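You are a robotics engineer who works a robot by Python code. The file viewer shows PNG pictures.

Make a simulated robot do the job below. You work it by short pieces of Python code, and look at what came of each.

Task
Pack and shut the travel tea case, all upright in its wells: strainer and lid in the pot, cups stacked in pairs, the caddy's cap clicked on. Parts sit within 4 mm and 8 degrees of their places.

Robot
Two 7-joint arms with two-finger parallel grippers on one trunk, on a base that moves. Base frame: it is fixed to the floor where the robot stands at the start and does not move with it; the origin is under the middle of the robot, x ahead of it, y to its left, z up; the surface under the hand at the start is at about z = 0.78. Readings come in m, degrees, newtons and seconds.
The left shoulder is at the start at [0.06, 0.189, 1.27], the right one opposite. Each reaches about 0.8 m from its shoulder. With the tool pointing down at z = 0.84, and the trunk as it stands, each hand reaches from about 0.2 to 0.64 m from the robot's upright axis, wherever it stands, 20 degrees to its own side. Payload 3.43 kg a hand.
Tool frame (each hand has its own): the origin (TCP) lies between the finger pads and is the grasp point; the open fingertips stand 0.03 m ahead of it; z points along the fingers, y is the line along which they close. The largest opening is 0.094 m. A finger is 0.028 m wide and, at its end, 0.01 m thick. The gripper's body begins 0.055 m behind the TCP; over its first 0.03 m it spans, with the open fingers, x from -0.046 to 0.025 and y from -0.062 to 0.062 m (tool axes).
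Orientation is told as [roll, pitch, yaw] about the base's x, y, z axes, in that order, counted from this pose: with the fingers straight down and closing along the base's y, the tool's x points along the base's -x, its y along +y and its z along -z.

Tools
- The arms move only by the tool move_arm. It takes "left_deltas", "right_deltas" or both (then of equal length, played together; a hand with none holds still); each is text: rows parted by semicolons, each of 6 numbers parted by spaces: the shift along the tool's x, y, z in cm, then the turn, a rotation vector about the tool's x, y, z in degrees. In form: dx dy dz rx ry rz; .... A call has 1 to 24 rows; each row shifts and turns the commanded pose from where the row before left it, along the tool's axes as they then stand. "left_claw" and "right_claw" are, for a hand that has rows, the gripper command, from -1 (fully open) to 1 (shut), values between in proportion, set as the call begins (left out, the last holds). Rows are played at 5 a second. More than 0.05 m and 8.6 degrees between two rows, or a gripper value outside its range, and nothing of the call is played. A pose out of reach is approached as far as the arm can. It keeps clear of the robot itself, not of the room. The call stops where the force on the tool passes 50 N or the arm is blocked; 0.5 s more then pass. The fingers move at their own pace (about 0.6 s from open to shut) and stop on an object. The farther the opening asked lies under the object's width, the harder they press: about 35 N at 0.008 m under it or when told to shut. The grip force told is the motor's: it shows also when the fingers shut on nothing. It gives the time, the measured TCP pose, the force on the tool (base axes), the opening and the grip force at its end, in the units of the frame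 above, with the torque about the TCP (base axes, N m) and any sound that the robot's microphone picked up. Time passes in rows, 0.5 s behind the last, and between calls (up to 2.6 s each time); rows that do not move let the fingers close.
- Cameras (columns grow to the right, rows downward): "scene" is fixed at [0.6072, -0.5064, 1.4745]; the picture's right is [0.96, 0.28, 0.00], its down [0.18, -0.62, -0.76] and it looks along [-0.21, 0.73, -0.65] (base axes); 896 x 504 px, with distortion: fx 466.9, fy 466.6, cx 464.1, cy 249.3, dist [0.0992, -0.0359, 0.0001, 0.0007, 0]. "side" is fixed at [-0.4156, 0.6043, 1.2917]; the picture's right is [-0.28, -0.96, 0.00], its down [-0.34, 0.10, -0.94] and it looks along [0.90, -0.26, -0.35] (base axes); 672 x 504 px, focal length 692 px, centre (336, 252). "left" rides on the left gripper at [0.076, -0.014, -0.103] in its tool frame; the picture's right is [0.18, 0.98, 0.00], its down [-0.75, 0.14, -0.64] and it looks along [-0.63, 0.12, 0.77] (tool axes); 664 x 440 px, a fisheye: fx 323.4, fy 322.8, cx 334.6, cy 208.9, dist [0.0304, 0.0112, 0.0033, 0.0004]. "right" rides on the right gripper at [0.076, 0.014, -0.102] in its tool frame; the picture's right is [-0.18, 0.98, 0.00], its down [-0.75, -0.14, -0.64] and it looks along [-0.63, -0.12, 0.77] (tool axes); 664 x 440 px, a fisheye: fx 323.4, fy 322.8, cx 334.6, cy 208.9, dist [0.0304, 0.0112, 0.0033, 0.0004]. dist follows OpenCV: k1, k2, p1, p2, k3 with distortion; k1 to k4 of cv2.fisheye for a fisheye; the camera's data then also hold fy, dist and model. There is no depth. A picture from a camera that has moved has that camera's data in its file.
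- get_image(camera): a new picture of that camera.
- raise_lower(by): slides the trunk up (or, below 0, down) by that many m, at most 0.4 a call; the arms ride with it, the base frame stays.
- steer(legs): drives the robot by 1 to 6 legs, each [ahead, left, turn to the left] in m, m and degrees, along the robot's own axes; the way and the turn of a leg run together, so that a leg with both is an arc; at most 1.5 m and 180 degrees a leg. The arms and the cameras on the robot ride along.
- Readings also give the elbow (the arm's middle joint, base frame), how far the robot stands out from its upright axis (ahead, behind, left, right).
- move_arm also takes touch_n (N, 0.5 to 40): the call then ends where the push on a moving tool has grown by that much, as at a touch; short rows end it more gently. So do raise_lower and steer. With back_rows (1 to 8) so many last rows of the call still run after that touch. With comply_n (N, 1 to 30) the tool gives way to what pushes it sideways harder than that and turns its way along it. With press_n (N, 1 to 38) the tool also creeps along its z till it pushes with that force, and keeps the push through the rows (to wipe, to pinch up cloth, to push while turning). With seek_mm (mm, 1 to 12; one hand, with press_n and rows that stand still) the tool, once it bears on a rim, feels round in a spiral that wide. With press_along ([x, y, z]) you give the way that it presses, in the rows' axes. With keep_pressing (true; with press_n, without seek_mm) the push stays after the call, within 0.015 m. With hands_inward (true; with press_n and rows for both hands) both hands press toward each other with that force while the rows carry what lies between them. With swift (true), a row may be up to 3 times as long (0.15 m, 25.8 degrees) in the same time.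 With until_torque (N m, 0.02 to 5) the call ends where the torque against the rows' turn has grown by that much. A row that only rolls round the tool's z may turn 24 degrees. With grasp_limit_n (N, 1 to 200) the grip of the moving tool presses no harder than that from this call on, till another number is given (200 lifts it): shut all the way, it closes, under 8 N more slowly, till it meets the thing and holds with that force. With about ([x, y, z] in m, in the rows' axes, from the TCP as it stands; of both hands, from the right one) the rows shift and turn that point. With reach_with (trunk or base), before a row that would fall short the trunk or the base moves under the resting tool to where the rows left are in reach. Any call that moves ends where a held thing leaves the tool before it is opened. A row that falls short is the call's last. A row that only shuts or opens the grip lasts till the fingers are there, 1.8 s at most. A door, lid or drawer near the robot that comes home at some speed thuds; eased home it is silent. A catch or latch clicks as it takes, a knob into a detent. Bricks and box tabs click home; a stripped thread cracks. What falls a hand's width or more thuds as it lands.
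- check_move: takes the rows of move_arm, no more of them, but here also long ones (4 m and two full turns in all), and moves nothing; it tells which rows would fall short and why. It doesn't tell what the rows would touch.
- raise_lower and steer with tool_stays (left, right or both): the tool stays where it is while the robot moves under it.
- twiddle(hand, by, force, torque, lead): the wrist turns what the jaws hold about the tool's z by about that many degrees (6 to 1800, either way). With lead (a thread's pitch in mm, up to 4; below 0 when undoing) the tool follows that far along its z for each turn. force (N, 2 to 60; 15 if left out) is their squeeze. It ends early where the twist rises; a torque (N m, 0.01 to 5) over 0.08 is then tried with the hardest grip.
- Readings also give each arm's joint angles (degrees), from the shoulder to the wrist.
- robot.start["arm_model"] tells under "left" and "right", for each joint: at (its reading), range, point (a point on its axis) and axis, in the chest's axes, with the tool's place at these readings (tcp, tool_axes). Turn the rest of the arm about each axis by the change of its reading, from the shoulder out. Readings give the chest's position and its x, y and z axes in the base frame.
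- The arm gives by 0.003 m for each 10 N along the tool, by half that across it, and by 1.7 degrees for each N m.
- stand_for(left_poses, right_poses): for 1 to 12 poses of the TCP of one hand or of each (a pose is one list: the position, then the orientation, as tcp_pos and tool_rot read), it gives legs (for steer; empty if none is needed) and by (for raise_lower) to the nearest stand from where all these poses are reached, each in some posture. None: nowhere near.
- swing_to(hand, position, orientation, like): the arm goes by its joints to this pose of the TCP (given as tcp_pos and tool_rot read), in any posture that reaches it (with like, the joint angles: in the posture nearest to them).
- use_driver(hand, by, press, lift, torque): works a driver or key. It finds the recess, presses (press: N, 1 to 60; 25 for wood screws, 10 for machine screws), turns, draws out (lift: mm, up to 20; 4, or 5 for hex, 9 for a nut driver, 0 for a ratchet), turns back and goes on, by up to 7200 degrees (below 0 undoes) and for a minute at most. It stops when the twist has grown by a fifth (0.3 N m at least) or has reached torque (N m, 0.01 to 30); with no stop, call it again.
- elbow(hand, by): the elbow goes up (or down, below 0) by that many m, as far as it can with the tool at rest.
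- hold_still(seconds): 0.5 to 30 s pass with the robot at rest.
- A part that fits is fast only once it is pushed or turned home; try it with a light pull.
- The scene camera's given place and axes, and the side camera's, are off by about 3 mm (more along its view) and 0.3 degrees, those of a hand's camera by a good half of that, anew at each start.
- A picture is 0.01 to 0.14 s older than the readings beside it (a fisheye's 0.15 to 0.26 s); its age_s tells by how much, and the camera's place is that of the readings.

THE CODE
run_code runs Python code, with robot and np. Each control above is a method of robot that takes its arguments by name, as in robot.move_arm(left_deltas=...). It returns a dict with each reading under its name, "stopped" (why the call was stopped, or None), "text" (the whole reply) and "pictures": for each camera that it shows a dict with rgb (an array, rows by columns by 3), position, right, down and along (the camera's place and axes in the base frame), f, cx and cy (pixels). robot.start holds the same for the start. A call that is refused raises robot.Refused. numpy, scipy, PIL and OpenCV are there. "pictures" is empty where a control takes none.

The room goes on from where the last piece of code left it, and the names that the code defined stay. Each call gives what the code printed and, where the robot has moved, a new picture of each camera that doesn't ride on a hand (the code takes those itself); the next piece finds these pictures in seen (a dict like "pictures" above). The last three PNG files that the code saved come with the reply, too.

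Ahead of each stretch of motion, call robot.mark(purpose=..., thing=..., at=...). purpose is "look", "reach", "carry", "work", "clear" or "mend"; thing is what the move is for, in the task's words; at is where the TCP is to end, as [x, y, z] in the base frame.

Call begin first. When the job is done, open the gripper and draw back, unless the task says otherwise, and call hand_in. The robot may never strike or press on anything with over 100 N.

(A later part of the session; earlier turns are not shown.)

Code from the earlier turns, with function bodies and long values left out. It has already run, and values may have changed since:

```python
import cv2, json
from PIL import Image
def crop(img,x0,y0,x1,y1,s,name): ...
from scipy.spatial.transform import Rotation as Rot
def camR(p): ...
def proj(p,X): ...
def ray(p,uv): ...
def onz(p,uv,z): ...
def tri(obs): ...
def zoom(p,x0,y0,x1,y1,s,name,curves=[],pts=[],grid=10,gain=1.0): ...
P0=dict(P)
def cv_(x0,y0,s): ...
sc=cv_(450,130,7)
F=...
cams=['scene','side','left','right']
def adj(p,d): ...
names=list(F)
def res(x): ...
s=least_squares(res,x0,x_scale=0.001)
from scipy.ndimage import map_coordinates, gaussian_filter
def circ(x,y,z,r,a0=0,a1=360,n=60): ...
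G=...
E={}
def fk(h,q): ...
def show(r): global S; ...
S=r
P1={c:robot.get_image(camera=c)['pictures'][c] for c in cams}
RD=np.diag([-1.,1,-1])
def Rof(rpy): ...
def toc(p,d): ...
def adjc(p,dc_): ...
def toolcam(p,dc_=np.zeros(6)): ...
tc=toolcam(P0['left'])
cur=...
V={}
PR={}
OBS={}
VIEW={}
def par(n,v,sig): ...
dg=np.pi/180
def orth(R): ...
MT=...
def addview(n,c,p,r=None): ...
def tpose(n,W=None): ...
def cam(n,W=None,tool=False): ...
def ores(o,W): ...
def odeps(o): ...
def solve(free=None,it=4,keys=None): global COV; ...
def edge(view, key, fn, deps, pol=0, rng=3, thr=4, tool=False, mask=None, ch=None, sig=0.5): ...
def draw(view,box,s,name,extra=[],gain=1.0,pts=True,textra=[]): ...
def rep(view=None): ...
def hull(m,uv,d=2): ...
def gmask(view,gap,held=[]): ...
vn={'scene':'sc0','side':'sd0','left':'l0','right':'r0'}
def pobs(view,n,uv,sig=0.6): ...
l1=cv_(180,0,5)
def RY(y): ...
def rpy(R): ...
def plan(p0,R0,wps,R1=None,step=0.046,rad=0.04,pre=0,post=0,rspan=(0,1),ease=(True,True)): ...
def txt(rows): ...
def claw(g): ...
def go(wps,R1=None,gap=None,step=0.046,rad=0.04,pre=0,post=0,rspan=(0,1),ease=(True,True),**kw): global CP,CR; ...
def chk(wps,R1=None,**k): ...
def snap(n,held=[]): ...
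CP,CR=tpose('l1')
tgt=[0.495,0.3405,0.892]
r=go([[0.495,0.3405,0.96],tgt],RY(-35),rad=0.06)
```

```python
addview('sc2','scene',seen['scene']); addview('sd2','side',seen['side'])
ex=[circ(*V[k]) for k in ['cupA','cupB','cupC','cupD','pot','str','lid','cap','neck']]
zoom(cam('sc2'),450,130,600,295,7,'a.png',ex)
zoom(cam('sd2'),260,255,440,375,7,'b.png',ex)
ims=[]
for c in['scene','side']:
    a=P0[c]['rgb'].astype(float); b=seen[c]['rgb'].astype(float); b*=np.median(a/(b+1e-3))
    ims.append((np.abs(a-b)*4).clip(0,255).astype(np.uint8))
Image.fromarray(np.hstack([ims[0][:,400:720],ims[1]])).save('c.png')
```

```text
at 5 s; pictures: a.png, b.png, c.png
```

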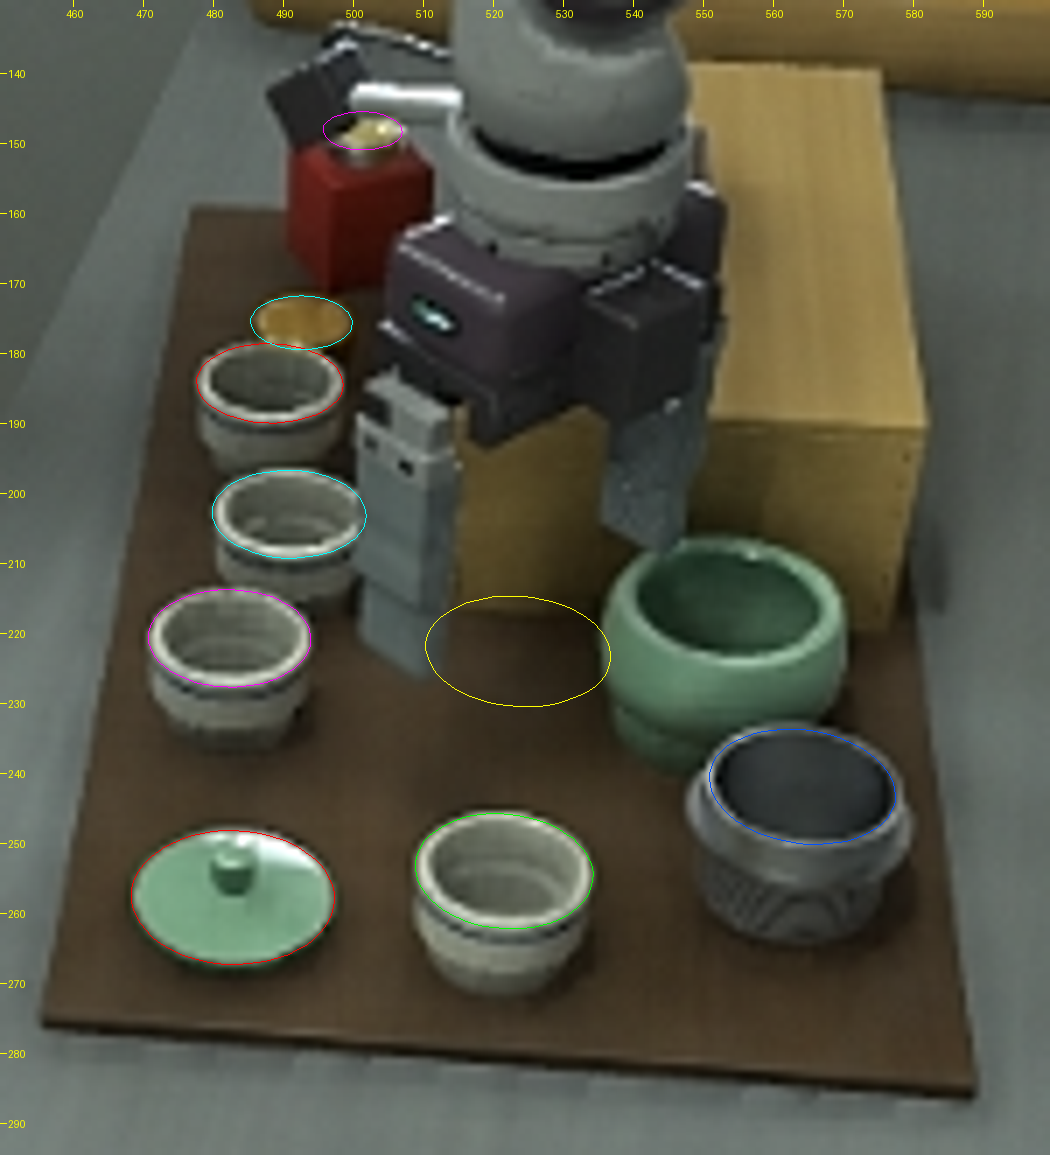

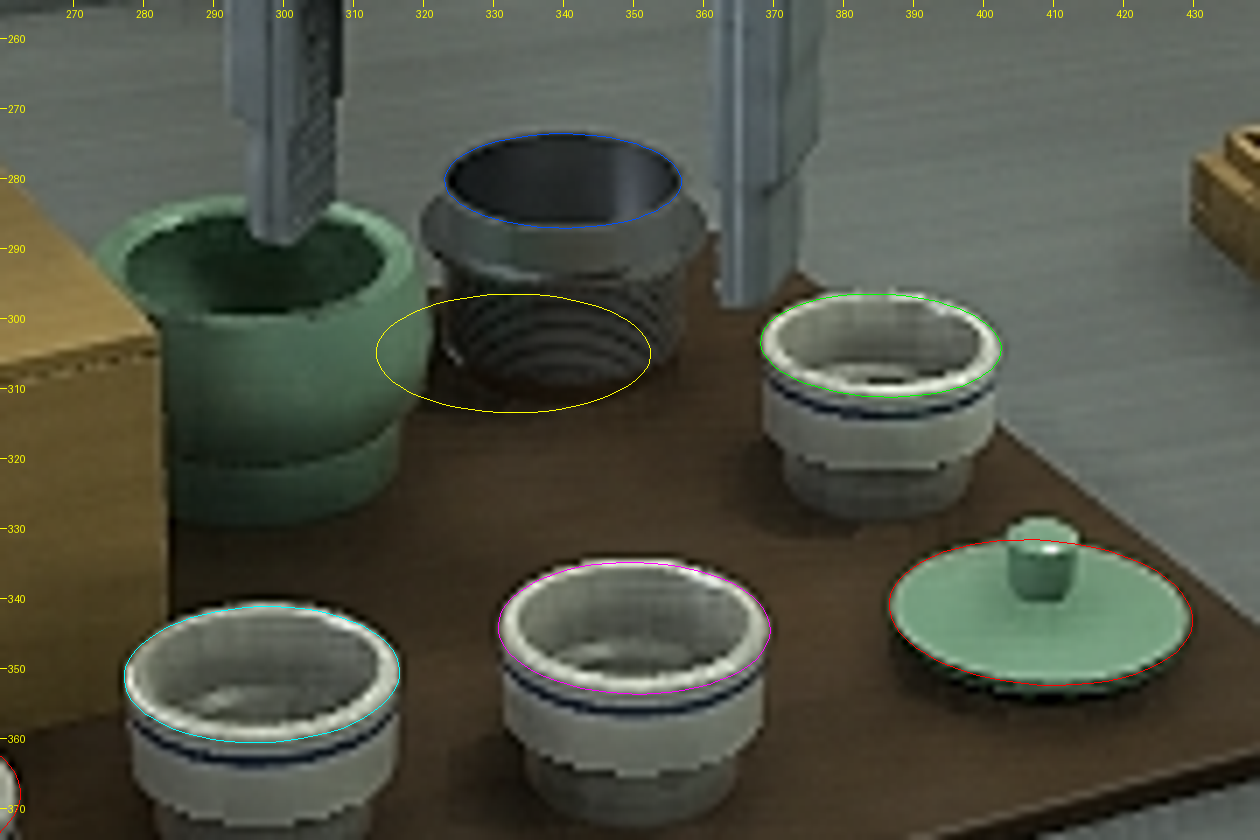

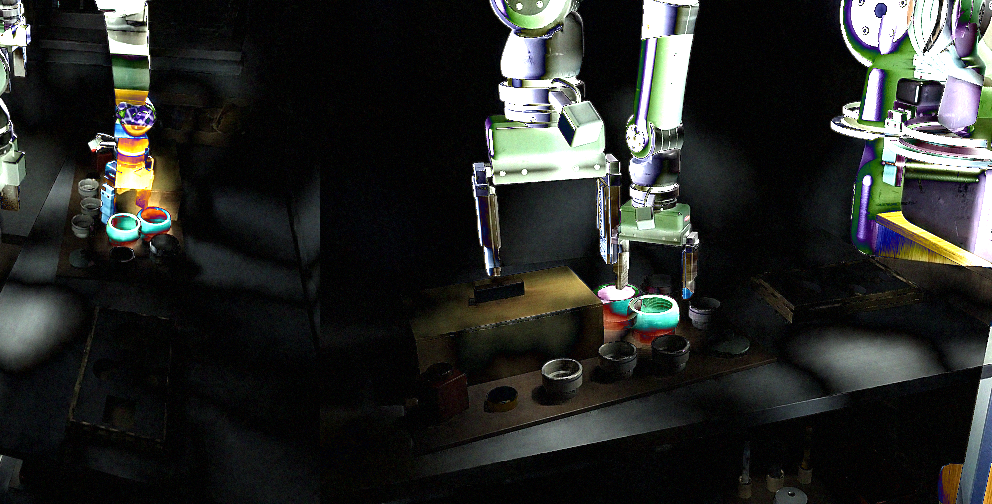

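```python
def azi(view,xy,tool=False):
    c=cam(view,None,tool)['position']; return np.degrees(np.arctan2(c[1]-xy[1],c[0]-xy[0]))
def tor(c,x,y,z,R,rho,a0,a1,n=40):
    a=np.radians(np.linspace(a0,a1,n)); e=np.stack([np.cos(a),np.sin(a),0*a],1); t=np.stack([-np.sin(a),np.cos(a),0*a],1)
    X=np.array([x,y,z])+R*e; v=X-c; nn=np.cross(v,t); nn/=np.linalg.norm(nn,axis=1)[:,None]
    return X+rho*nn*np.sign(c[2]-z)
def seg(a,b,n=20,m=0.06): t=np.linspace(m,1-m,n)[:,None]; return np.array(a)*(1-t)+np.array(b)*t
def loc(fr,X):
    X=np.atleast_2d(np.array(X,float)); c,s_=np.cos(fr[3]),np.sin(fr[3]); return np.stack([fr[0]+c*X[:,0]-s_*X[:,1],fr[1]+s_*X[:,0]+c*X[:,1],fr[2]+X[:,2]],1)
def rside(k,hx,hy,z,cx=0,cy=0,n=24,m=0.06):
    c=[(hx,-hy),(hx,hy),(-hx,hy),(-hx,-hy)]; a,b=c[k],c[(k+1)%4]; return seg([cx+a[0],cy+a[1],z],[cx+b[0],cy+b[1],z],n,m)
def fitrect(pre):
    c=np.array([V[pre+k] for k in['+-','++','-+','--']]); ey=(c[1]+c[2]-c[0]-c[3])/4; ex=(c[0]+c[1]-c[2]-c[3])/4
    return list(c.mean(0))+[np.arctan2(-ey[0],ey[1])],[np.linalg.norm(ex),np.linalg.norm(ey)]
fr,h=fitrect('cov'); par('cov',fr,[.02]*3+[.1]); par('covS',h,.01)
fr,h=fitrect('lip'); fr[2]=0.799; par('case',fr,[.02]*3+[.1]); par('lipS',h+[0.0055,0.003],.003)
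fr,h=fitrect('cadt'); par('cad',fr,[.02]*3+[.1]); par('cadS',[np.mean(h)],.01)
print(V['cov'],V['covS'],V['case'],V['lipS'],V['cad'],V['cadS'])
par('wP',[0,0.068,0.0337],.005); par('w1',[-0.0343,-0.014],.005); par('w2',[0.0343,-0.014],.005); par('wS',[0.0223,0.016],.005); par('wQ',[0,-0.085,0.0236],.005)
X,e=tri([(cam('sc2'),sc(727,603)),(cam('sd2'),cv_(260,255,7)(255,263))]); print('pot now',X,e)
par('pot2',X[:2],.02)
par('cupS',[0.8185,0.0252,0.0018],[.01,.003,.0005])
def e_cup(v,k,rng=3):
    a=azi(v,V[k]); c=cam(v)['position']
    edge(v,k+'o',lambda W:tor(c,*W[k][:2],*W['cupS'],a+85,a+275),[k,'cupS'],-1,rng,6)
    edge(v,k+'i',lambda W:tor(c,*W[k][:2],*W['cupS'][:2],-W['cupS'][2],a-70,a+70),[k,'cupS'],1,rng-1,4)
def e_pot(v,k,rng=3): edge(v,k+'m',lambda W:circ(*W[k][:2],*W['pot'][2:]),[k,'pot'],1,rng,4)
def e_lid(v,rng=3):
    a=azi(v,V['lid']); edge(v,'lide',lambda W:circ(*W['lid'],a-150,a+150),['lid'],-1,rng,6)
def e_str(v,rng=2): edge(v,'stre',lambda W:circ(*W['str']),['str'],1,rng,4)
YB=[0.7,0.3,-1.0]
def e_cov(v,sides,rng=3):
    for k in sides: edge(v,'covt%d'%k,lambda W,k=k:loc(W['cov'],rside(k,*W['covS'],0)),['cov','covS'],-1,rng,3,ch=YB)
def wxy(W,k): return loc(W['case'],[[W[k][0],W[k][1],0]])[0]
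def e_case(v,rng=3,wells=['wP','w1','w2','wQ'],cs='case'):
    c=cam(v)['position']; fr=V[cs]; cl=Rot.from_euler('z',-fr[3]).apply(c-fr[:3])
    for k in range(4):
        nrm=np.array([(1,0),(0,1),(-1,0),(0,-1)][k]); near=cl[:2]@nrm>V['lipS'][k%2]-0.003
        if near: edge(v,'lipi%d'%k,lambda W,k=k:loc(W[cs],rside(k,W['lipS'][0]-W['lipS'][3],W['lipS'][1]-W['lipS'][3],W['lipS'][2],n=40,m=.03)),[cs,'lipS'],1,rng,5,ch=YB)
        elif VIEW[v]['cam']!='left' or cl[2]<0.3: edge(v,'lipf%d'%k,lambda W,k=k:loc(W[cs],rside(k,W['lipS'][0]-W['lipS'][3],W['lipS'][1]-W['lipS'][3],0,n=40,m=.03)),[cs,'lipS'],1,rng,5,ch=YB,sig=1.0)
        if 'wQ' in wells:
            nearq=(cl[:2]-V['wQ'][:2])@nrm>V['wQ'][2]
            edge(v,'wQ%d'%k,lambda W,k=k:loc(W[cs],rside(k,W['wQ'][2],W['wQ'][2],0,*W['wQ'][:2],n=14,m=.1)),[cs,'wQ'],-1 if nearq else 1,rng,4,ch=YB if nearq else [0,.3,.7])
    for k in wells:
        if k=='wQ': continue
        a=np.degrees(np.arctan2(*(cl[:2]-V[k][:2])[::-1])); rf=(lambda W:W['wP'][2]) if k=='wP' else (lambda W:W['wS'][0])
        edge(v,k+'n',lambda W,k=k,a=a,rf=rf:loc(W[cs],circ(*W[k][:2],0,rf(W),a-55,a+55,24)),[cs,k,'wS'],-1,rng,4,ch=YB)
        edge(v,k+'f',lambda W,k=k,a=a,rf=rf:loc(W[cs],circ(*W[k][:2],0,rf(W),a+100,a+260,30)),[cs,k,'wS'],1,rng,3,ch=[0,.3,.7])
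        edge(v,k+'b',lambda W,k=k,a=a,rf=rf:loc(W[cs],circ(*W[k][:2],-W['wS'][1],rf(W),a+135,a+225,16)),[cs,k,'wS'],-1,rng,4,ch=YB)
l2=cv_(0,0,2); pobs('l2','mat--',l2(178,131)); pobs('l2','cov--',l2(1003,27)); pobs('l2','cov+-',l2(1124,487)); pobs('l2','lid',l2(336,153),1.0)
solve(it=2)
for rng in (3,2.5):
    for v,ks in {'sc0':'ABCD','sd0':'ABCD','l0':'AB','r0':'BCD','l1':'BCD','l2':'CD'}.items():
        for k in ks: e_cup(v,'cup'+k,rng)
        e_lid(v,rng)
    for v in['sc0','sd0','r0','l1']: e_pot(v,'pot',rng)
    for v in['sc2','sd2','l2']: e_pot(v,'pot2',rng)
    for v in['sc0','sd0','r0']: e_str(v)
    for v in['sc0','sd0','r0','l1','l2']: e_cov(v,range(4),rng)
    for v in['sc0','sd0','r0','r1','l0']: e_case(v,rng)
    solve(it=3)
def pv(ns):
    for n in ns:
        if n[:2] in('m_','v_'): print(n,V[n][:3]*1000,V[n][3:]/dg,COV.get(n,np.zeros(3))[:3]*1000)
        else: print(n,V[n],COV.get(n,np.zeros(1))*1000)
pv([n for n in V if n not in names]); rep('l2'); rep('sc0'); rep('r0')
draw('l2',(0,0,664,300),2,'a.png'); draw('r0',(245,115,455,260),6,'b.png')
```

```text
[0.5105 0.5635 0.8693 0.1708] [0.0771 0.1265] [ 0.5678 -0.0136  0.799   0.0456] [0.071  0.1216 0.0055 0.003 ] [0.3738 0.649  0.8355 0.6104] [0.0215]
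pot now [0.5555 0.3833 0.8356] [array([-0. ,  0.1]), array([-0.1, -0.1])]
m_scene [-4.5597  3.0448  3.3347] [ 0.0777 -0.1225  0.1147] [1.6848 1.5194 2.1896]
m_side [1.7676 3.5853 4.0399] [-0.3012  0.0075 -0.1164] [1.4512 1.2124 1.631 ]
m_left [-1.0007  0.614  -0.6156] [-0.0818 -0.0361  0.0048] [0.2586 0.4134 0.5173]
m_right [0.562  0.288  0.5291] [-0.1464 -0.1202  0.1404] [1.0348 1.0655 1.0584]
v_l0 [-0.0788 -0.1807  0.9836] [-0.0794 -0.0601 -0.1163] [0.6842 0.6364 0.6595]
v_r0 [-0.7138 -0.7617  0.1547] [ 0.006   0.0043 -0.0601] [0.7151 0.7098 0.7444]
v_l1 [ 0.3923  1.3952 -0.0556] [0.0706 0.0128 0.1293] [0.5976 0.561  0.5649]
v_r1 [ 1.1935  0.2411 -0.1671] [-0.0409 -0.0276  0.0008] [0.7253 0.752  0.7825]
cupA [0.3747 0.4989 0.8207 0.027 ] [ 0.6658  0.5873  1.1694 20.    ]
cupB [0.4016 0.4184 0.8207 0.0269] [ 0.6398  0.5387  1.1435 20.    ]
cupC [0.3996 0.3431 0.8203 0.027 ] [ 0.6202  0.5419  1.1328 20.    ]
cupD [0.5087 0.2509 0.8207 0.0269] [ 0.7346  0.6297  1.1778 20.    ]
pot [0.4956 0.3406 0.8371 0.0294] [0.7193 0.5857 0.9371 0.1159]
str [0.5909 0.3006 0.8333 0.0273] [0.8878 0.6981 0.9771 0.2179]
lid [0.426  0.2447 0.7957 0.0311] [0.6634 0.6122 0.9686 0.1011]
knob [0.4255 0.2447 0.8125 0.0075] [ 0.956   0.8901  1.2584 20.    ]
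cap [0.3681 0.5771 0.7998 0.0198] [ 1.331   0.8582  1.4375 20.    ]
neck [0.3738 0.6489 0.8461 0.0156] [ 1.3652  0.9404  1.3495 20.    ]
handle [0.5098 0.564  0.8927 0.0007] [ 1.6141  1.0448  1.2793 20.    ]
tip [0.0136 0.0299] [0.1434 0.4693]
v_l2 [-0.3765 -0.2805 -0.3381] [ 0.0201 -0.0221  0.0024] [0.5974 0.5437 0.5871]
cov [0.5104 0.5636 0.8708 0.1694] [0.7818 0.671  0.9011 1.8414]
covS [0.0769 0.1268] [0.1995 0.2746]
case [ 0.5681 -0.0131  0.8004  0.0416] [0.9373 0.9696 0.9935 2.2732]
lipS [0.0713 0.1215 0.0065 0.0028] [1.7383 1.741  0.2859 1.7411]
cad [0.3738 0.649  0.8355 0.6104] [ 20.  20.  20. 100.]
cadS [0.0215] [10.]
wP [-0.0001  0.0681  0.0336] [0.2673 0.2486 0.1149]
w1 [-0.0341 -0.014 ] [0.2538 0.206 ]
w2 [ 0.0339 -0.014 ] [0.2694 0.22  ]
wS [0.0222 0.0142] [0.0812 0.1309]
wQ [-0.0002 -0.0849  0.0239] [0.3052 0.2558 0.1019]
pot2 [0.5559 0.3834] [0.8043 0.6025]
cupS [0.8212 0.0245 0.0018] [0.9406 0.0637 0.0763]
mat--:1/0.26 cov--:1/0.14 cov+-:1/0.22 lid:1/2.53 cupCo:7/0.11 cupCi:6/0.81 cupDo:17/0.17 lide:60/0.20 pot2m:35/0.40 covt0:8/0.05 covt3:24/0.14 cupDi:18/0.10
mat--:1/0.34 mat+-:1/0.05 mat-+:1/0.06 cov--:1/0.14 cov+-:1/0.27 cov++:1/0.15 cov-+:1/0.29 covb+-:1/0.24 cadb--:1/0.06 cadt--:1/0.12 cadt-+:1/0.64 cadt+-:1/0.12 lip-+:1/0.16 lip++:1/0.34 lip+-:1/0.26 lip--:1/0.14 bot--:1/0.20 sq++:1/0.32 sq+-:1/0.08 sq--:1/0.23 sq-+:1/0.05 cupA:1/0.10 cupB:1/0.05 cupC:1/0.21 cupD:1/0.15 pot:1/0.17 str:1/0.04 lid:1/0.16 knob:1/0.53 cap:1/0.33 neck:1/0.17 handle:1/0.27 cupAo:40/0.16 cupAi:40/0.10 cupBo:40/0.08 cupBi:40/0.17 cupCo:40/0.10 cupCi:40/0.15 cupDo:40/0.06 cupDi:40/0.05 lide:60/0.12 potm:60/0.11 stre:60/0.31 covt0:24/0.06 covt1:24/0.14 covt2:24/0.05 covt3:24/0.10 lipf0:40/0.40 wQ0:5/1.26 lipf1:40/0.09 wQ1:14/0.11 lipf2:40/0.06 wQ2:14/0.32 lipi3:40/0.05 wQ3:14/0.05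 wPn:24/0.04 wPf:30/0.07 wPb:16/0.03 w1n:24/0.05 w1f:30/0.06 w1b:16/0.07 w2n:24/0.03 w2f:30/0.09 w2b:16/0.12
mat--:1/0.06 cov--:1/0.32 cov+-:1/0.06 covb+-:1/0.19 lip-+:1/0.09 lip++:1/0.08 lip+-:1/0.40 lip--:1/0.27 bot--:1/0.02 bot-+:1/0.14 sq++:1/0.29 sq+-:1/0.15 sq--:1/0.14 sq-+:1/0.06 cupB:1/0.29 cupC:1/0.43 cupD:1/0.24 pot:1/0.48 str:1/0.41 lid:1/0.45 knob:1/0.36 cupBo:40/0.07 cupBi:40/0.07 cupCo:40/0.07 cupCi:40/0.05 cupDo:40/0.11 cupDi:40/0.21 lide:60/0.10 potm:60/0.17 stre:60/0.26 covt0:5/0.01 covt3:24/0.08 lipf0:40/0.15 wQ0:14/0.17 lipf1:40/0.12 wQ1:12/0.08 lipi2:40/0.06 wQ2:14/0.20 lipf3:40/0.06 wQ3:14/0.07 wPn:24/0.08 wPf:30/0.11 wPb:16/0.12 w1n:24/0.06 w1f:30/0.07 w1b:16/0.07 w2n:24/0.07 w2f:30/0.09 w2b:16/0.08
at 5 s; pictures: a.png, b.png
```

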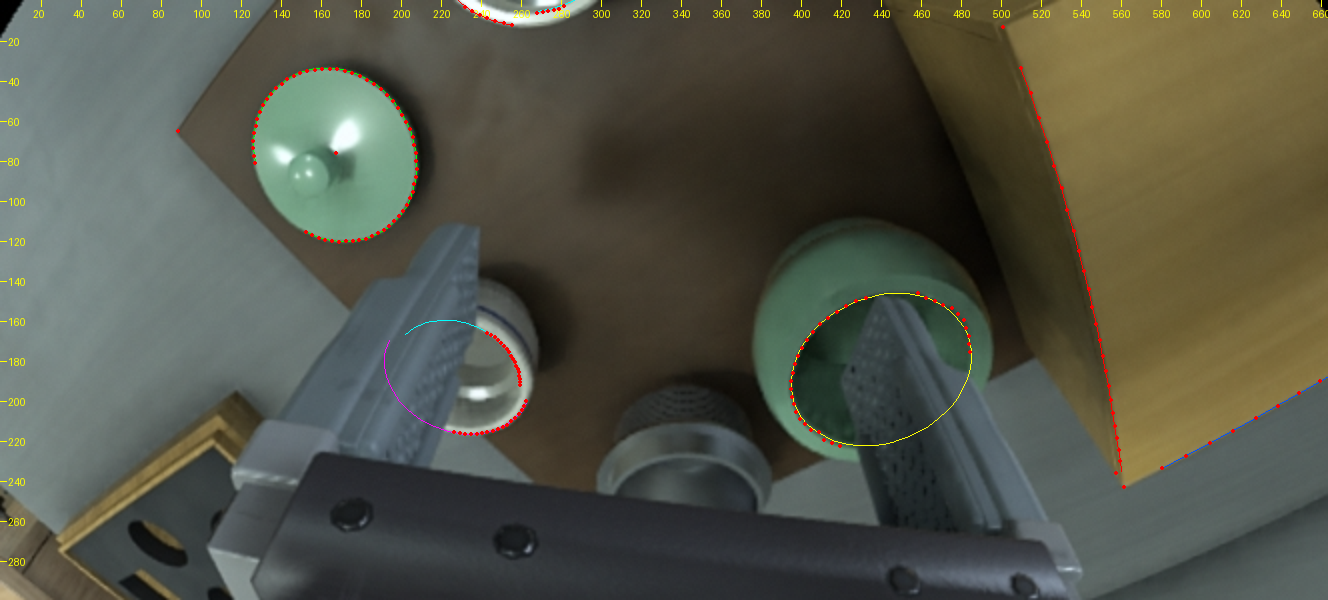

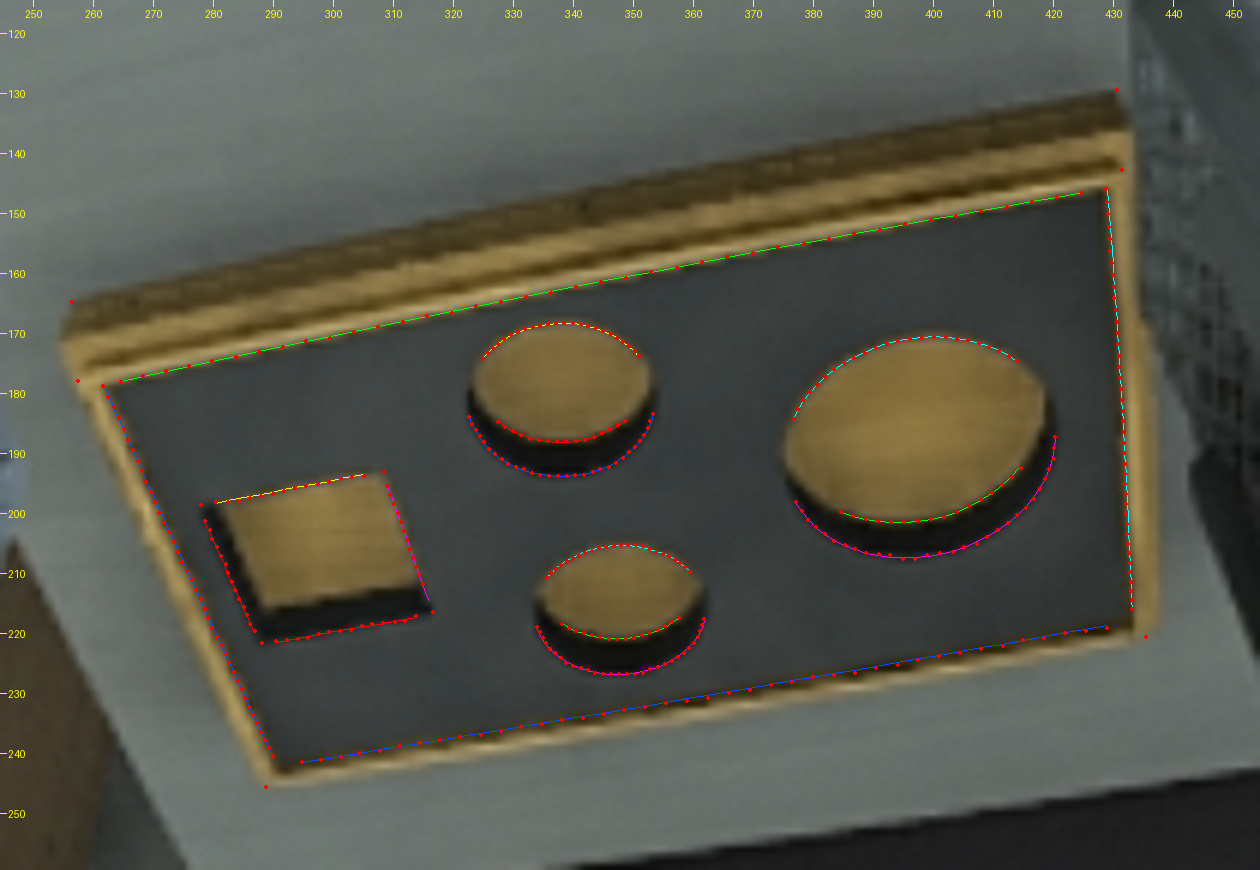

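```python
del OBS[('l2','lid')]
par('zm',[0.785],.01)
OBS['matz']={'raw':lambda W:np.array([W[k][2]-W['zm'][0] for k in['mat--','mat+-','mat-+']])/0.0005,'deps':['zm','mat--','mat+-','mat-+']}
par('potB',[0.819,0.010,0.029],[.005,.01,.01]); par('potF',[0.0322],.003); par('cupF',[0.021],.003); par('strF',[0.028,0.786],.003); par('strL',[0.823,0.034],.004)
def vline(c,x,y,r,z0,z1,side,n=8):
    d=c[:2]-[x,y]; a=np.arctan2(d[1],d[0])+side*np.arccos(r/np.linalg.norm(d)); X=seg([x+r*np.cos(a),y+r*np.sin(a),z0],[x+r*np.cos(a),y+r*np.sin(a),z1],n,0)
    return X if side>0 else X[::-1]
GR=[-0.8,1.0,0.1]
def e_belly(v,k,arcs,rng=3):
    a=azi(v,V[k]); c=cam(v)['position']
    for i,(a0,a1) in enumerate(arcs): edge(v,k+'b%d'%i,lambda W,a0=a0,a1=a1:tor(c,*W[k][:2],*W['potB'],a+a0,a+a1,24),[k,'potB'],-1,rng,3,ch=GR)
def e_foot(v,k,rf,deps,a0=-75,a1=75,ch=None,rng=2.5,zf=lambda W:W['zm'][0]):
    a=azi(v,V[k]); edge(v,k+'ft',lambda W:circ(*W[k][:2],zf(W),rf(W),a+a0,a+a1,24),[k,'zm']+deps,-1,rng,1.5,ch=ch)
for it in range(2):
    e_belly('sd0','pot',[(-100,-60),(60,100)]); e_belly('sc0','pot',[(-110,-55),(55,110)]); e_belly('l1','pot',[(-150,150)]); e_belly('l2','pot2',[(-140,-35),(35,140)]); e_belly('r0','pot',[(-120,-50),(50,120)])
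    e_foot('sd2','pot2',lambda W:W['potF'][0],['potF'],-25,88,GR); e_foot('sd0','pot',lambda W:W['potF'][0],['potF'],-88,-10,GR); e_foot('r0','pot',lambda W:W['potF'][0],['potF'],-40,40,GR)
    for k in 'ABCD': e_foot('sd0','cup'+k,lambda W:W['cupF'][0],['cupF'],-88,88)
    for k in 'CD': e_foot('sc0','cup'+k,lambda W:W['cupF'][0],['cupF'],-60,60)
    for v in['sc2','sd2','l2','r0']:
        e_foot(v,'str',lambda W:W['strF'][0],['strF'],-75,75,[-.3,.3,1],zf=lambda W:W['strF'][1])
    solve(it=2)
pv(['zm','potB','potF','cupF','strF','pot2','pot','str','m_left','v_l2'])
x,y=V['pot2']; sx,sy=V['str'][:2]; cx,cy=V['cupC'][:2]; lx,ly=V['lid'][:2]
draw('sd2',(260,255,440,375),7,'a.png',[circ(x,y,0.8,.0322),circ(sx,sy,*V['strL']),circ(cx,cy,.8,.026),circ(lx,ly,.785,.026),circ(lx,ly,.8125,.0075),circ(lx,ly,.801,.0075)],gain=1.5,pts=False)
draw('l2',(280,90,510,260),5,'b.png',[circ(sx,sy,*V['strL'])],gain=1.5)
zoom(cam('sd2'),310,265,370,320,16,'c.png',gain=1.8)
```

```text
zm [0.7866] [0.9351]
potB [0.8215 0.0052 0.0346] [0.9031 1.3806 1.3383]
potF [0.031] [0.3044]
cupF [0.0199] [0.2436]
strF [0.0285 0.7926] [0.2645 0.9689]
pot2 [0.5558 0.3833] [0.776  0.5828]
pot [0.4958 0.3406 0.8364 0.0294] [0.6963 0.568  0.8699 0.1104]
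str [0.5911 0.3007 0.8324 0.0273] [0.8299 0.6477 0.9003 0.2182]
m_left [-0.8838  0.4804 -0.3793] [-0.0781 -0.0737 -0.0096] [0.2564 0.406  0.5071]
v_l2 [-0.3305 -0.3145 -0.6936] [-0.0129 -0.0167 -0.0192] [0.594  0.5417 0.5678]
at 5 s; pictures: a.png, b.png, c.png
```

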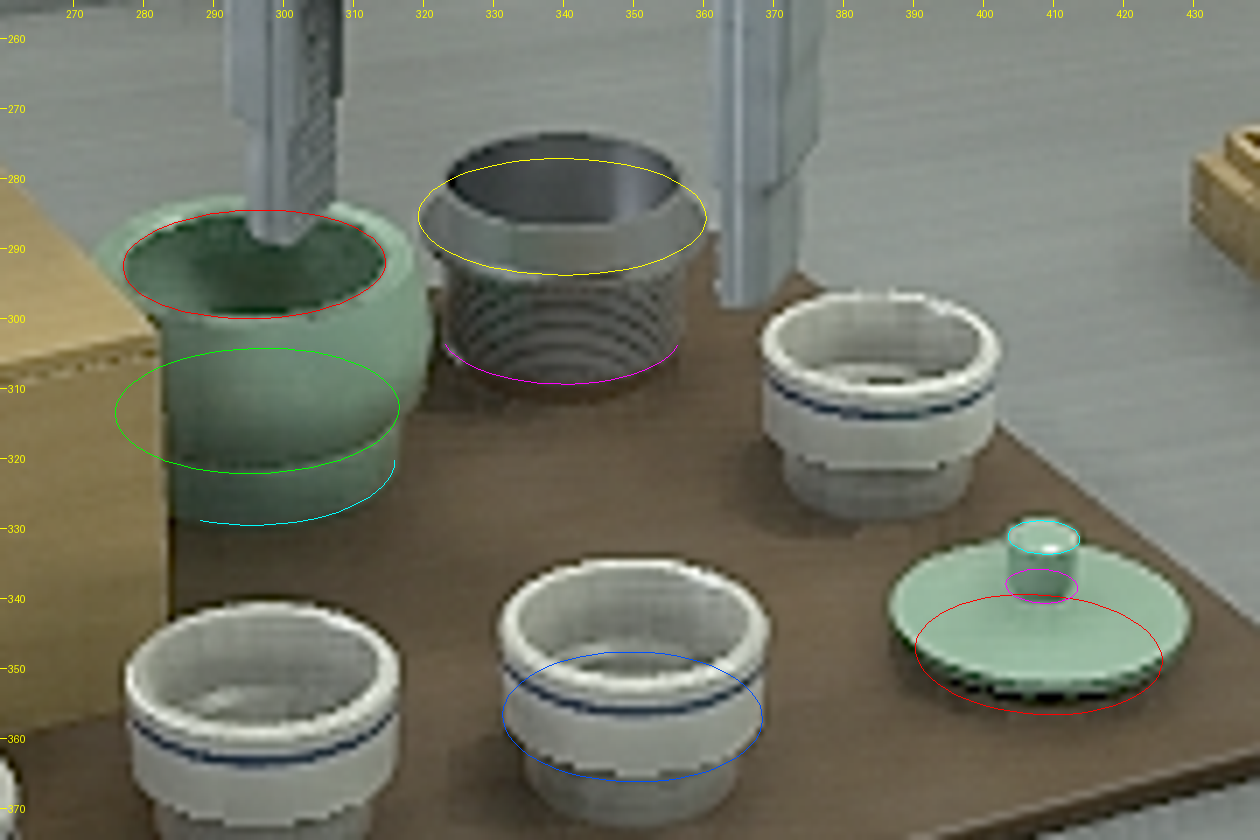

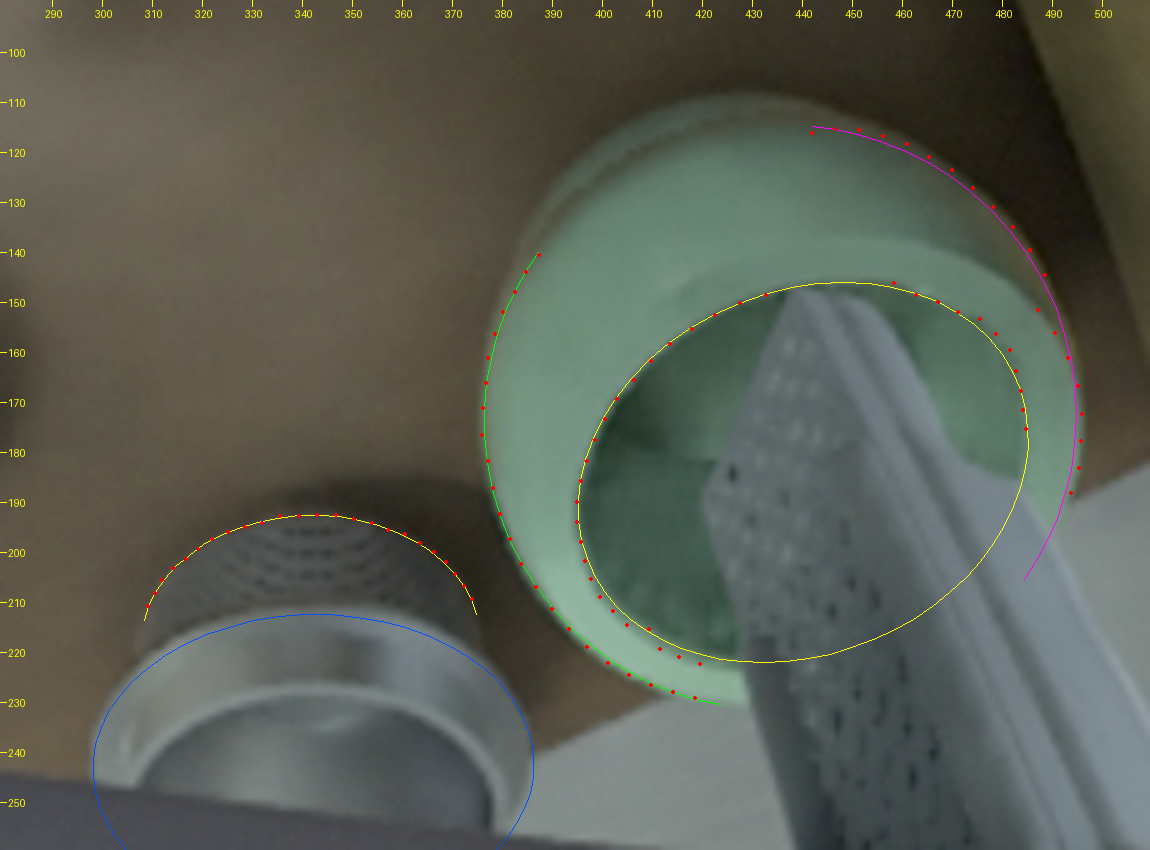

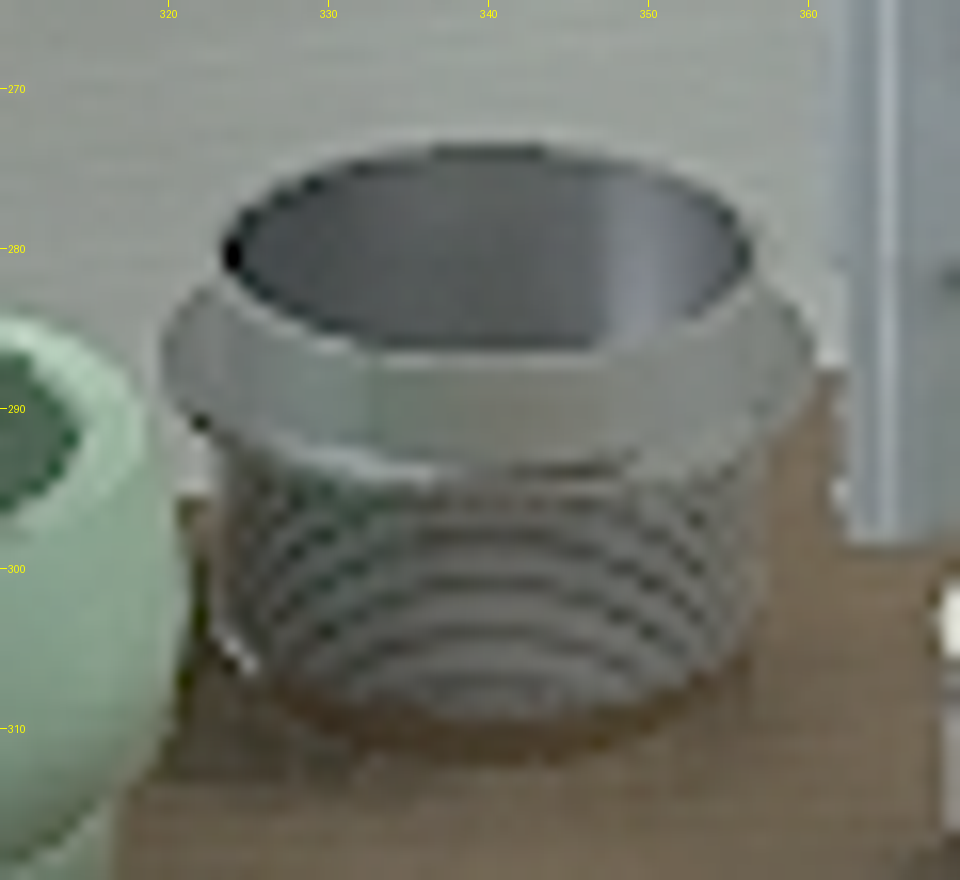

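```python
robot.mark(purpose='reach',thing='pot',at=[0.5558,0.3833,0.838])
r=go([[0.556,0.3835,0.88]],RY(-66))
snap('l3'); addview('sc3','scene',robot.get_image(camera='scene')['pictures']['scene'])
zoom(cam('l3'),0,0,664,300,2,'a.png',[circ(*V[k]) for k in ['cupC','cupD','str','lid']]+[circ(*V['pot2'],*V['pot'][2:])],grid=20)
```

```text
rows 6 aim [0.556  0.3835 0.88  ]
t 6.2 stopped None pos [0.5559, 0.382, 0.8795] rot [0.0, -0.1, -65.7] F [-0.6, -0.1, 0.4] T [0.04, -0.01, -0.01] gap 0.0941 grip 0.0
   | left joints allow a turn about the tool's z of: [80.0, -260.0]
at 6 s; pictures: scene, side, a.png
```

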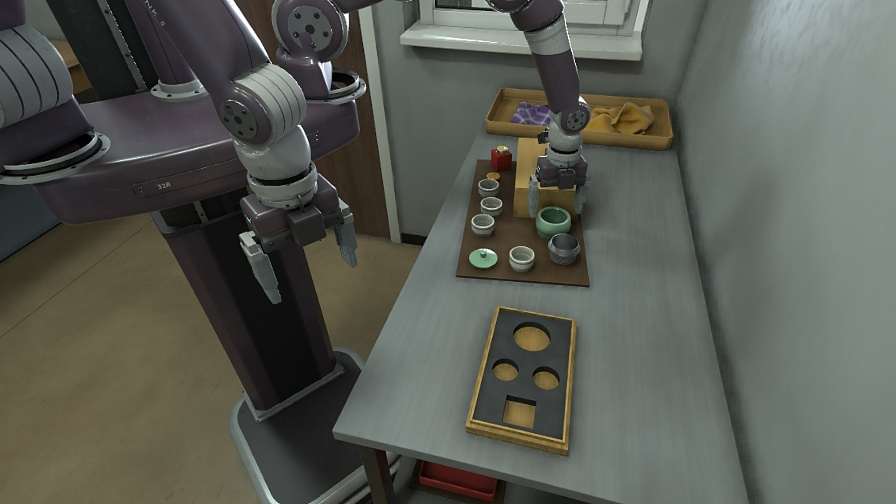

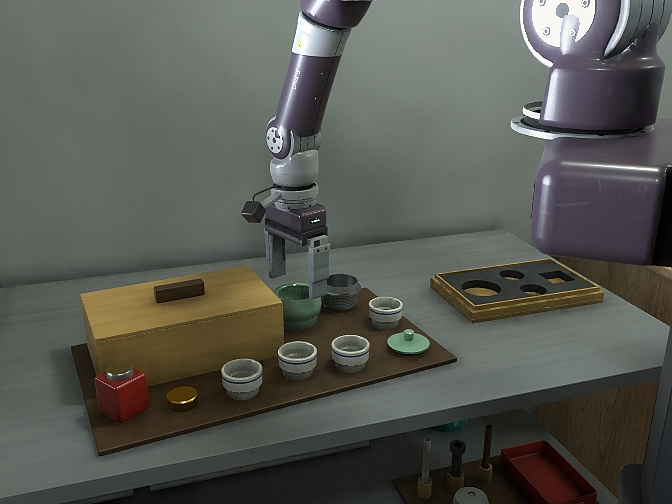

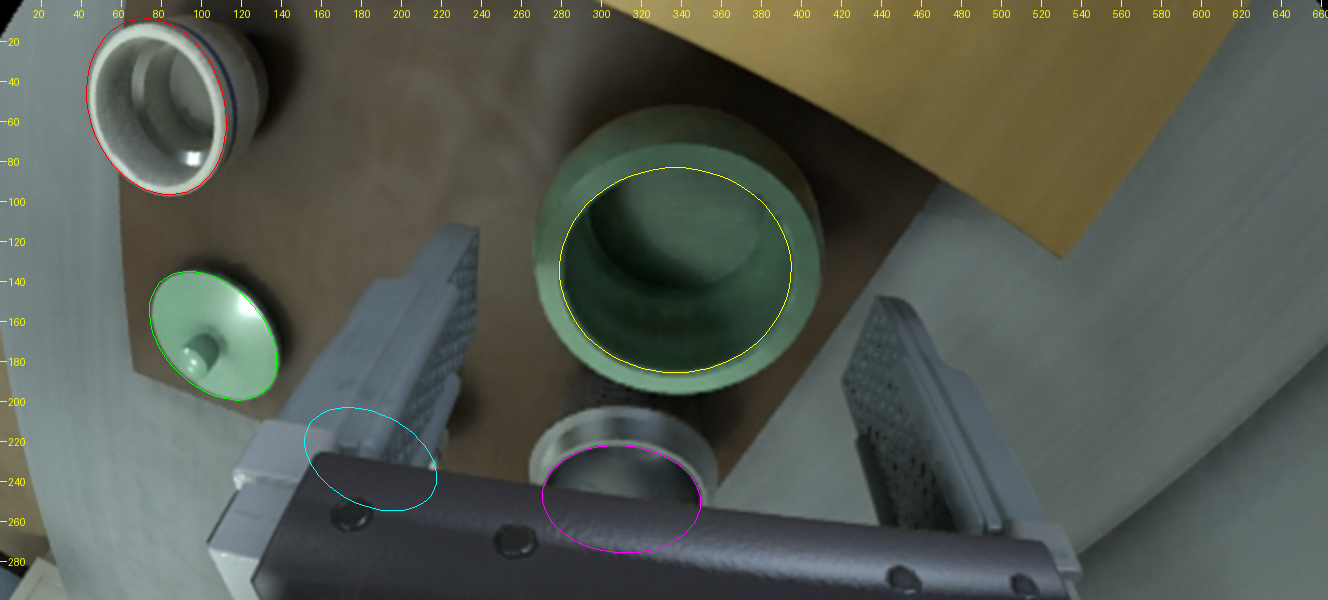

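```python
pobs('l3','mat--',l2(134,371)); pobs('l3','cov+-',l2(1062,259))
for it in range(2):
    e_cup('l3','cupC'); e_lid('l3'); e_pot('l3','pot2'); e_cov('l3',[0,3]); e_belly('l3','pot2',[(-70,70)])
    solve(it=2)
rep('l3'); pv(['m_left','v_l3','pot2','pot','potB','zm'])
def sync(v):
    global CP,CR
    p_,R_=tpose(v); print('actual-cmd mm',(p_-CP)*1000,'rpy',rpy(R_),'cmd',rpy(CR)); CP,CR=p_.copy(),R_.copy()
sync('l3')
assert np.linalg.norm(CP[:2]-V['pot2'])<0.004
r=go([[*V['pot2'],0.838]],RY(-66),step=0.02)
r=robot.move_arm(left_deltas='0 0 0 0 0 0',left_claw=1,grasp_limit_n=18); show(r)
snap('l4'); zoom(cam('l4'),180,40,500,280,4,'a.png',[circ(*V['pot2'],*V['pot'][2:])])
```

```text
mat--:1/0.09 cov+-:1/0.05 cupCo:40/0.23 cupCi:40/0.13 lide:60/0.13 pot2m:55/0.45 covt0:6/0.12 covt3:16/0.10 pot2b0:12/1.12
m_left [-0.8012  0.3941 -0.434 ] [-0.114  -0.103  -0.0121] [0.2443 0.3818 0.5039]
v_l3 [-0.3114  0.4897  0.5866] [-0.1207  0.0317 -0.0606] [0.5458 0.4954 0.5046]
pot2 [0.556  0.3835] [0.6121 0.5008]
pot [0.4961 0.3405 0.836  0.0295] [0.5664 0.5004 0.7868 0.0881]
potB [0.8213 0.0062 0.0338] [0.8148 1.1984 1.1713]
zm [0.7862] [0.8488]
actual-cmd mm [-0.3852 -0.6095  0.0223] rpy [ -0.1281  -0.2582 -65.7978] cmd [  0.   0. -66.]
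rows 4 aim [0.556  0.3835 0.838 ]
t 7.3 stopped None pos [0.5559, 0.3835, 0.8374] rot [-0.1, 0.4, -66.1] F [0.1, -0.5, 0.3] T [-0.01, -0.01, 0.02] gap 0.0941 grip 0.1
   | left joints allow a turn about the tool's z of: [80.0, -260.0]
t 8.7 stopped None pos [0.5562, 0.3843, 0.8376] rot [0.2, 0.4, -66.2] F [0.4, -0.2, 0.2] T [0.02, -0.02, -0.05] gap 0.0793 grip 15.8
   | left_mean force: [-0.26, -0.08, -0.24]
   | right_mean force: [-0.06, 0.08, 0.02]
   | left joints allow a turn about the tool's z of: [80.0, -260.0]
at 9 s; pictures: scene, side, a.png
```

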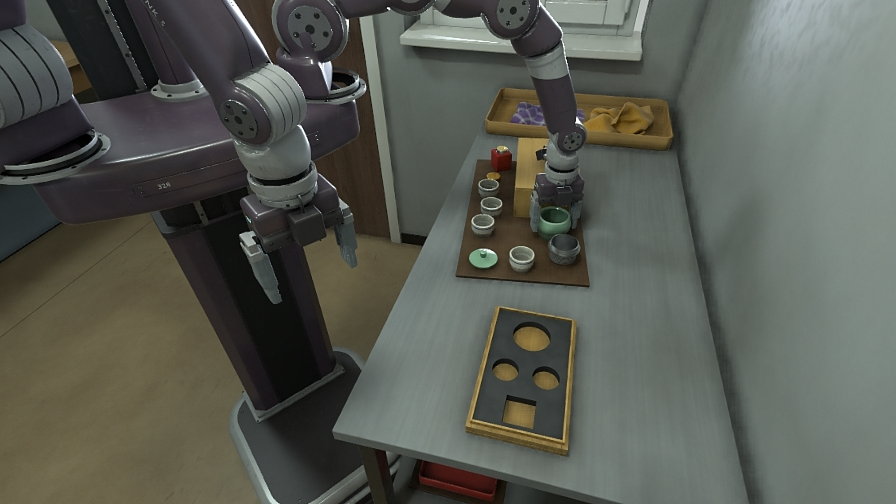

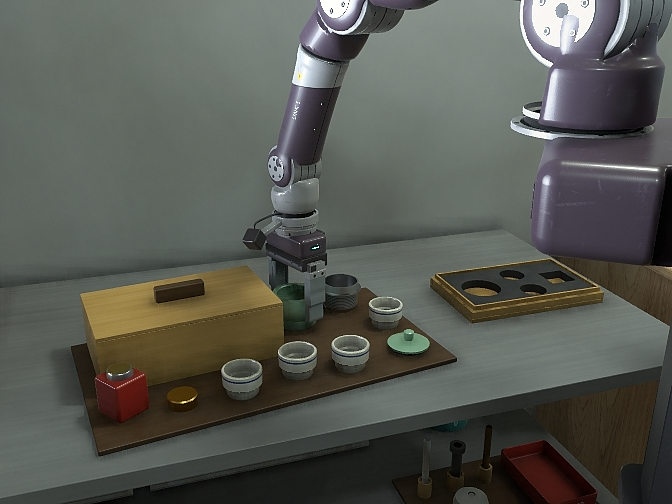

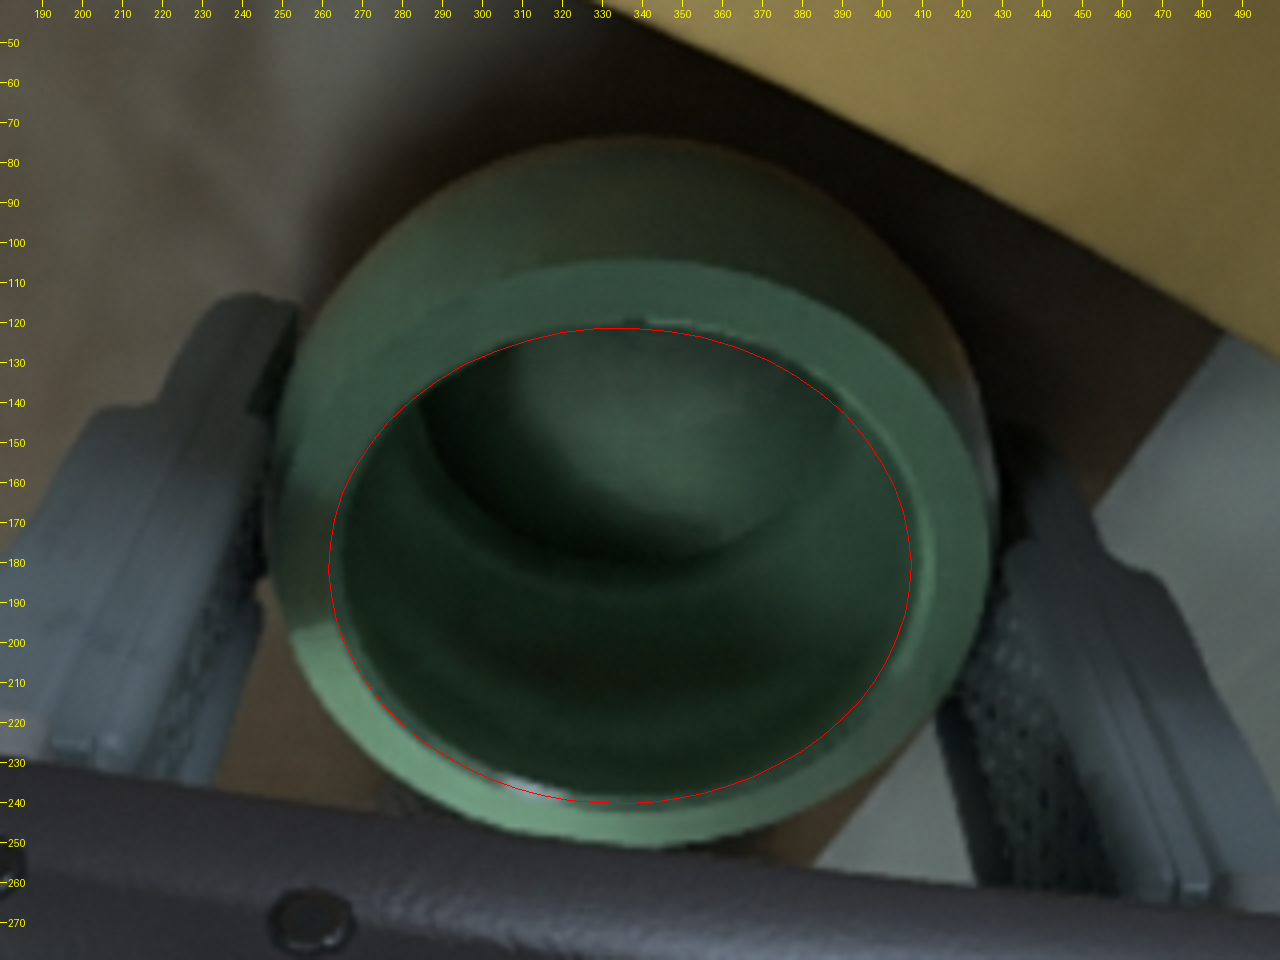

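```python
w=wxy(V,'wP'); print(w)
wps=[[CP[0],CP[1],0.935],[w[0],w[1],0.925],[w[0],w[1],0.863]]
Pp=chk(wps,RY(-66),rad=0.05); print(Pp)
robot.mark(purpose='carry',thing='pot',at=[float(w[0]),float(w[1]),0.8375])
r=go(wps,RY(-66),rad=0.05,step=0.042)
snap('l5',[circ(0,0,0.017,0.041),circ(0,0,0.03,0.038),circ(0,0,0.002,0.037),circ(0,0,0.052,0.033)])
def casecurves():
    cs=V['case']; L=V['lipS']
    return [loc(cs,circ(*V['wP'][:2],0,V['wP'][2])),loc(cs,circ(*V['w1'],0,V['wS'][0])),loc(cs,circ(*V['w2'],0,V['wS'][0])),loc(cs,np.vstack([rside(k,V['wQ'][2],V['wQ'][2],0,*V['wQ'][:2],m=0) for k in range(4)])),loc(cs,np.vstack([rside(k,L[0]-L[3],L[1]-L[3],L[2],m=0) for k in range(4)]))]
zoom(cam('l5'),0,0,664,300,2,'a.png',casecurves(),grid=20)
```

```text
[0.5657 0.0542 0.7993]
12 every row is in reach
[[0.556  0.3835 0.838 ]
 [0.556  0.3835 0.8541]
 [0.556  0.3834 0.8903]
 [0.5566 0.3635 0.9277]
 [0.5579 0.3201 0.9331]
 [0.5592 0.2759 0.9317]
 [0.5605 0.2316 0.9304]
 [0.5618 0.1874 0.929 ]
 [0.5631 0.1432 0.9277]
 [0.5644 0.0989 0.9262]
 [0.5655 0.0614 0.906 ]
 [0.5657 0.0542 0.8751]
 [0.5657 0.0542 0.863 ]]
rows 13 aim [0.5657 0.0542 0.863 ]
t 11.6 stopped None pos [0.5647, 0.054, 0.8616] rot [0.2, 0.4, -66.2] F [0.2, 0.8, -1.3] T [-0.01, 0.0, 0.01] gap 0.0793 grip 15.2
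   | left joints allow a turn about the tool's z of: [120.0, -220.0]
at 12 s; pictures: scene, side, a.png
```

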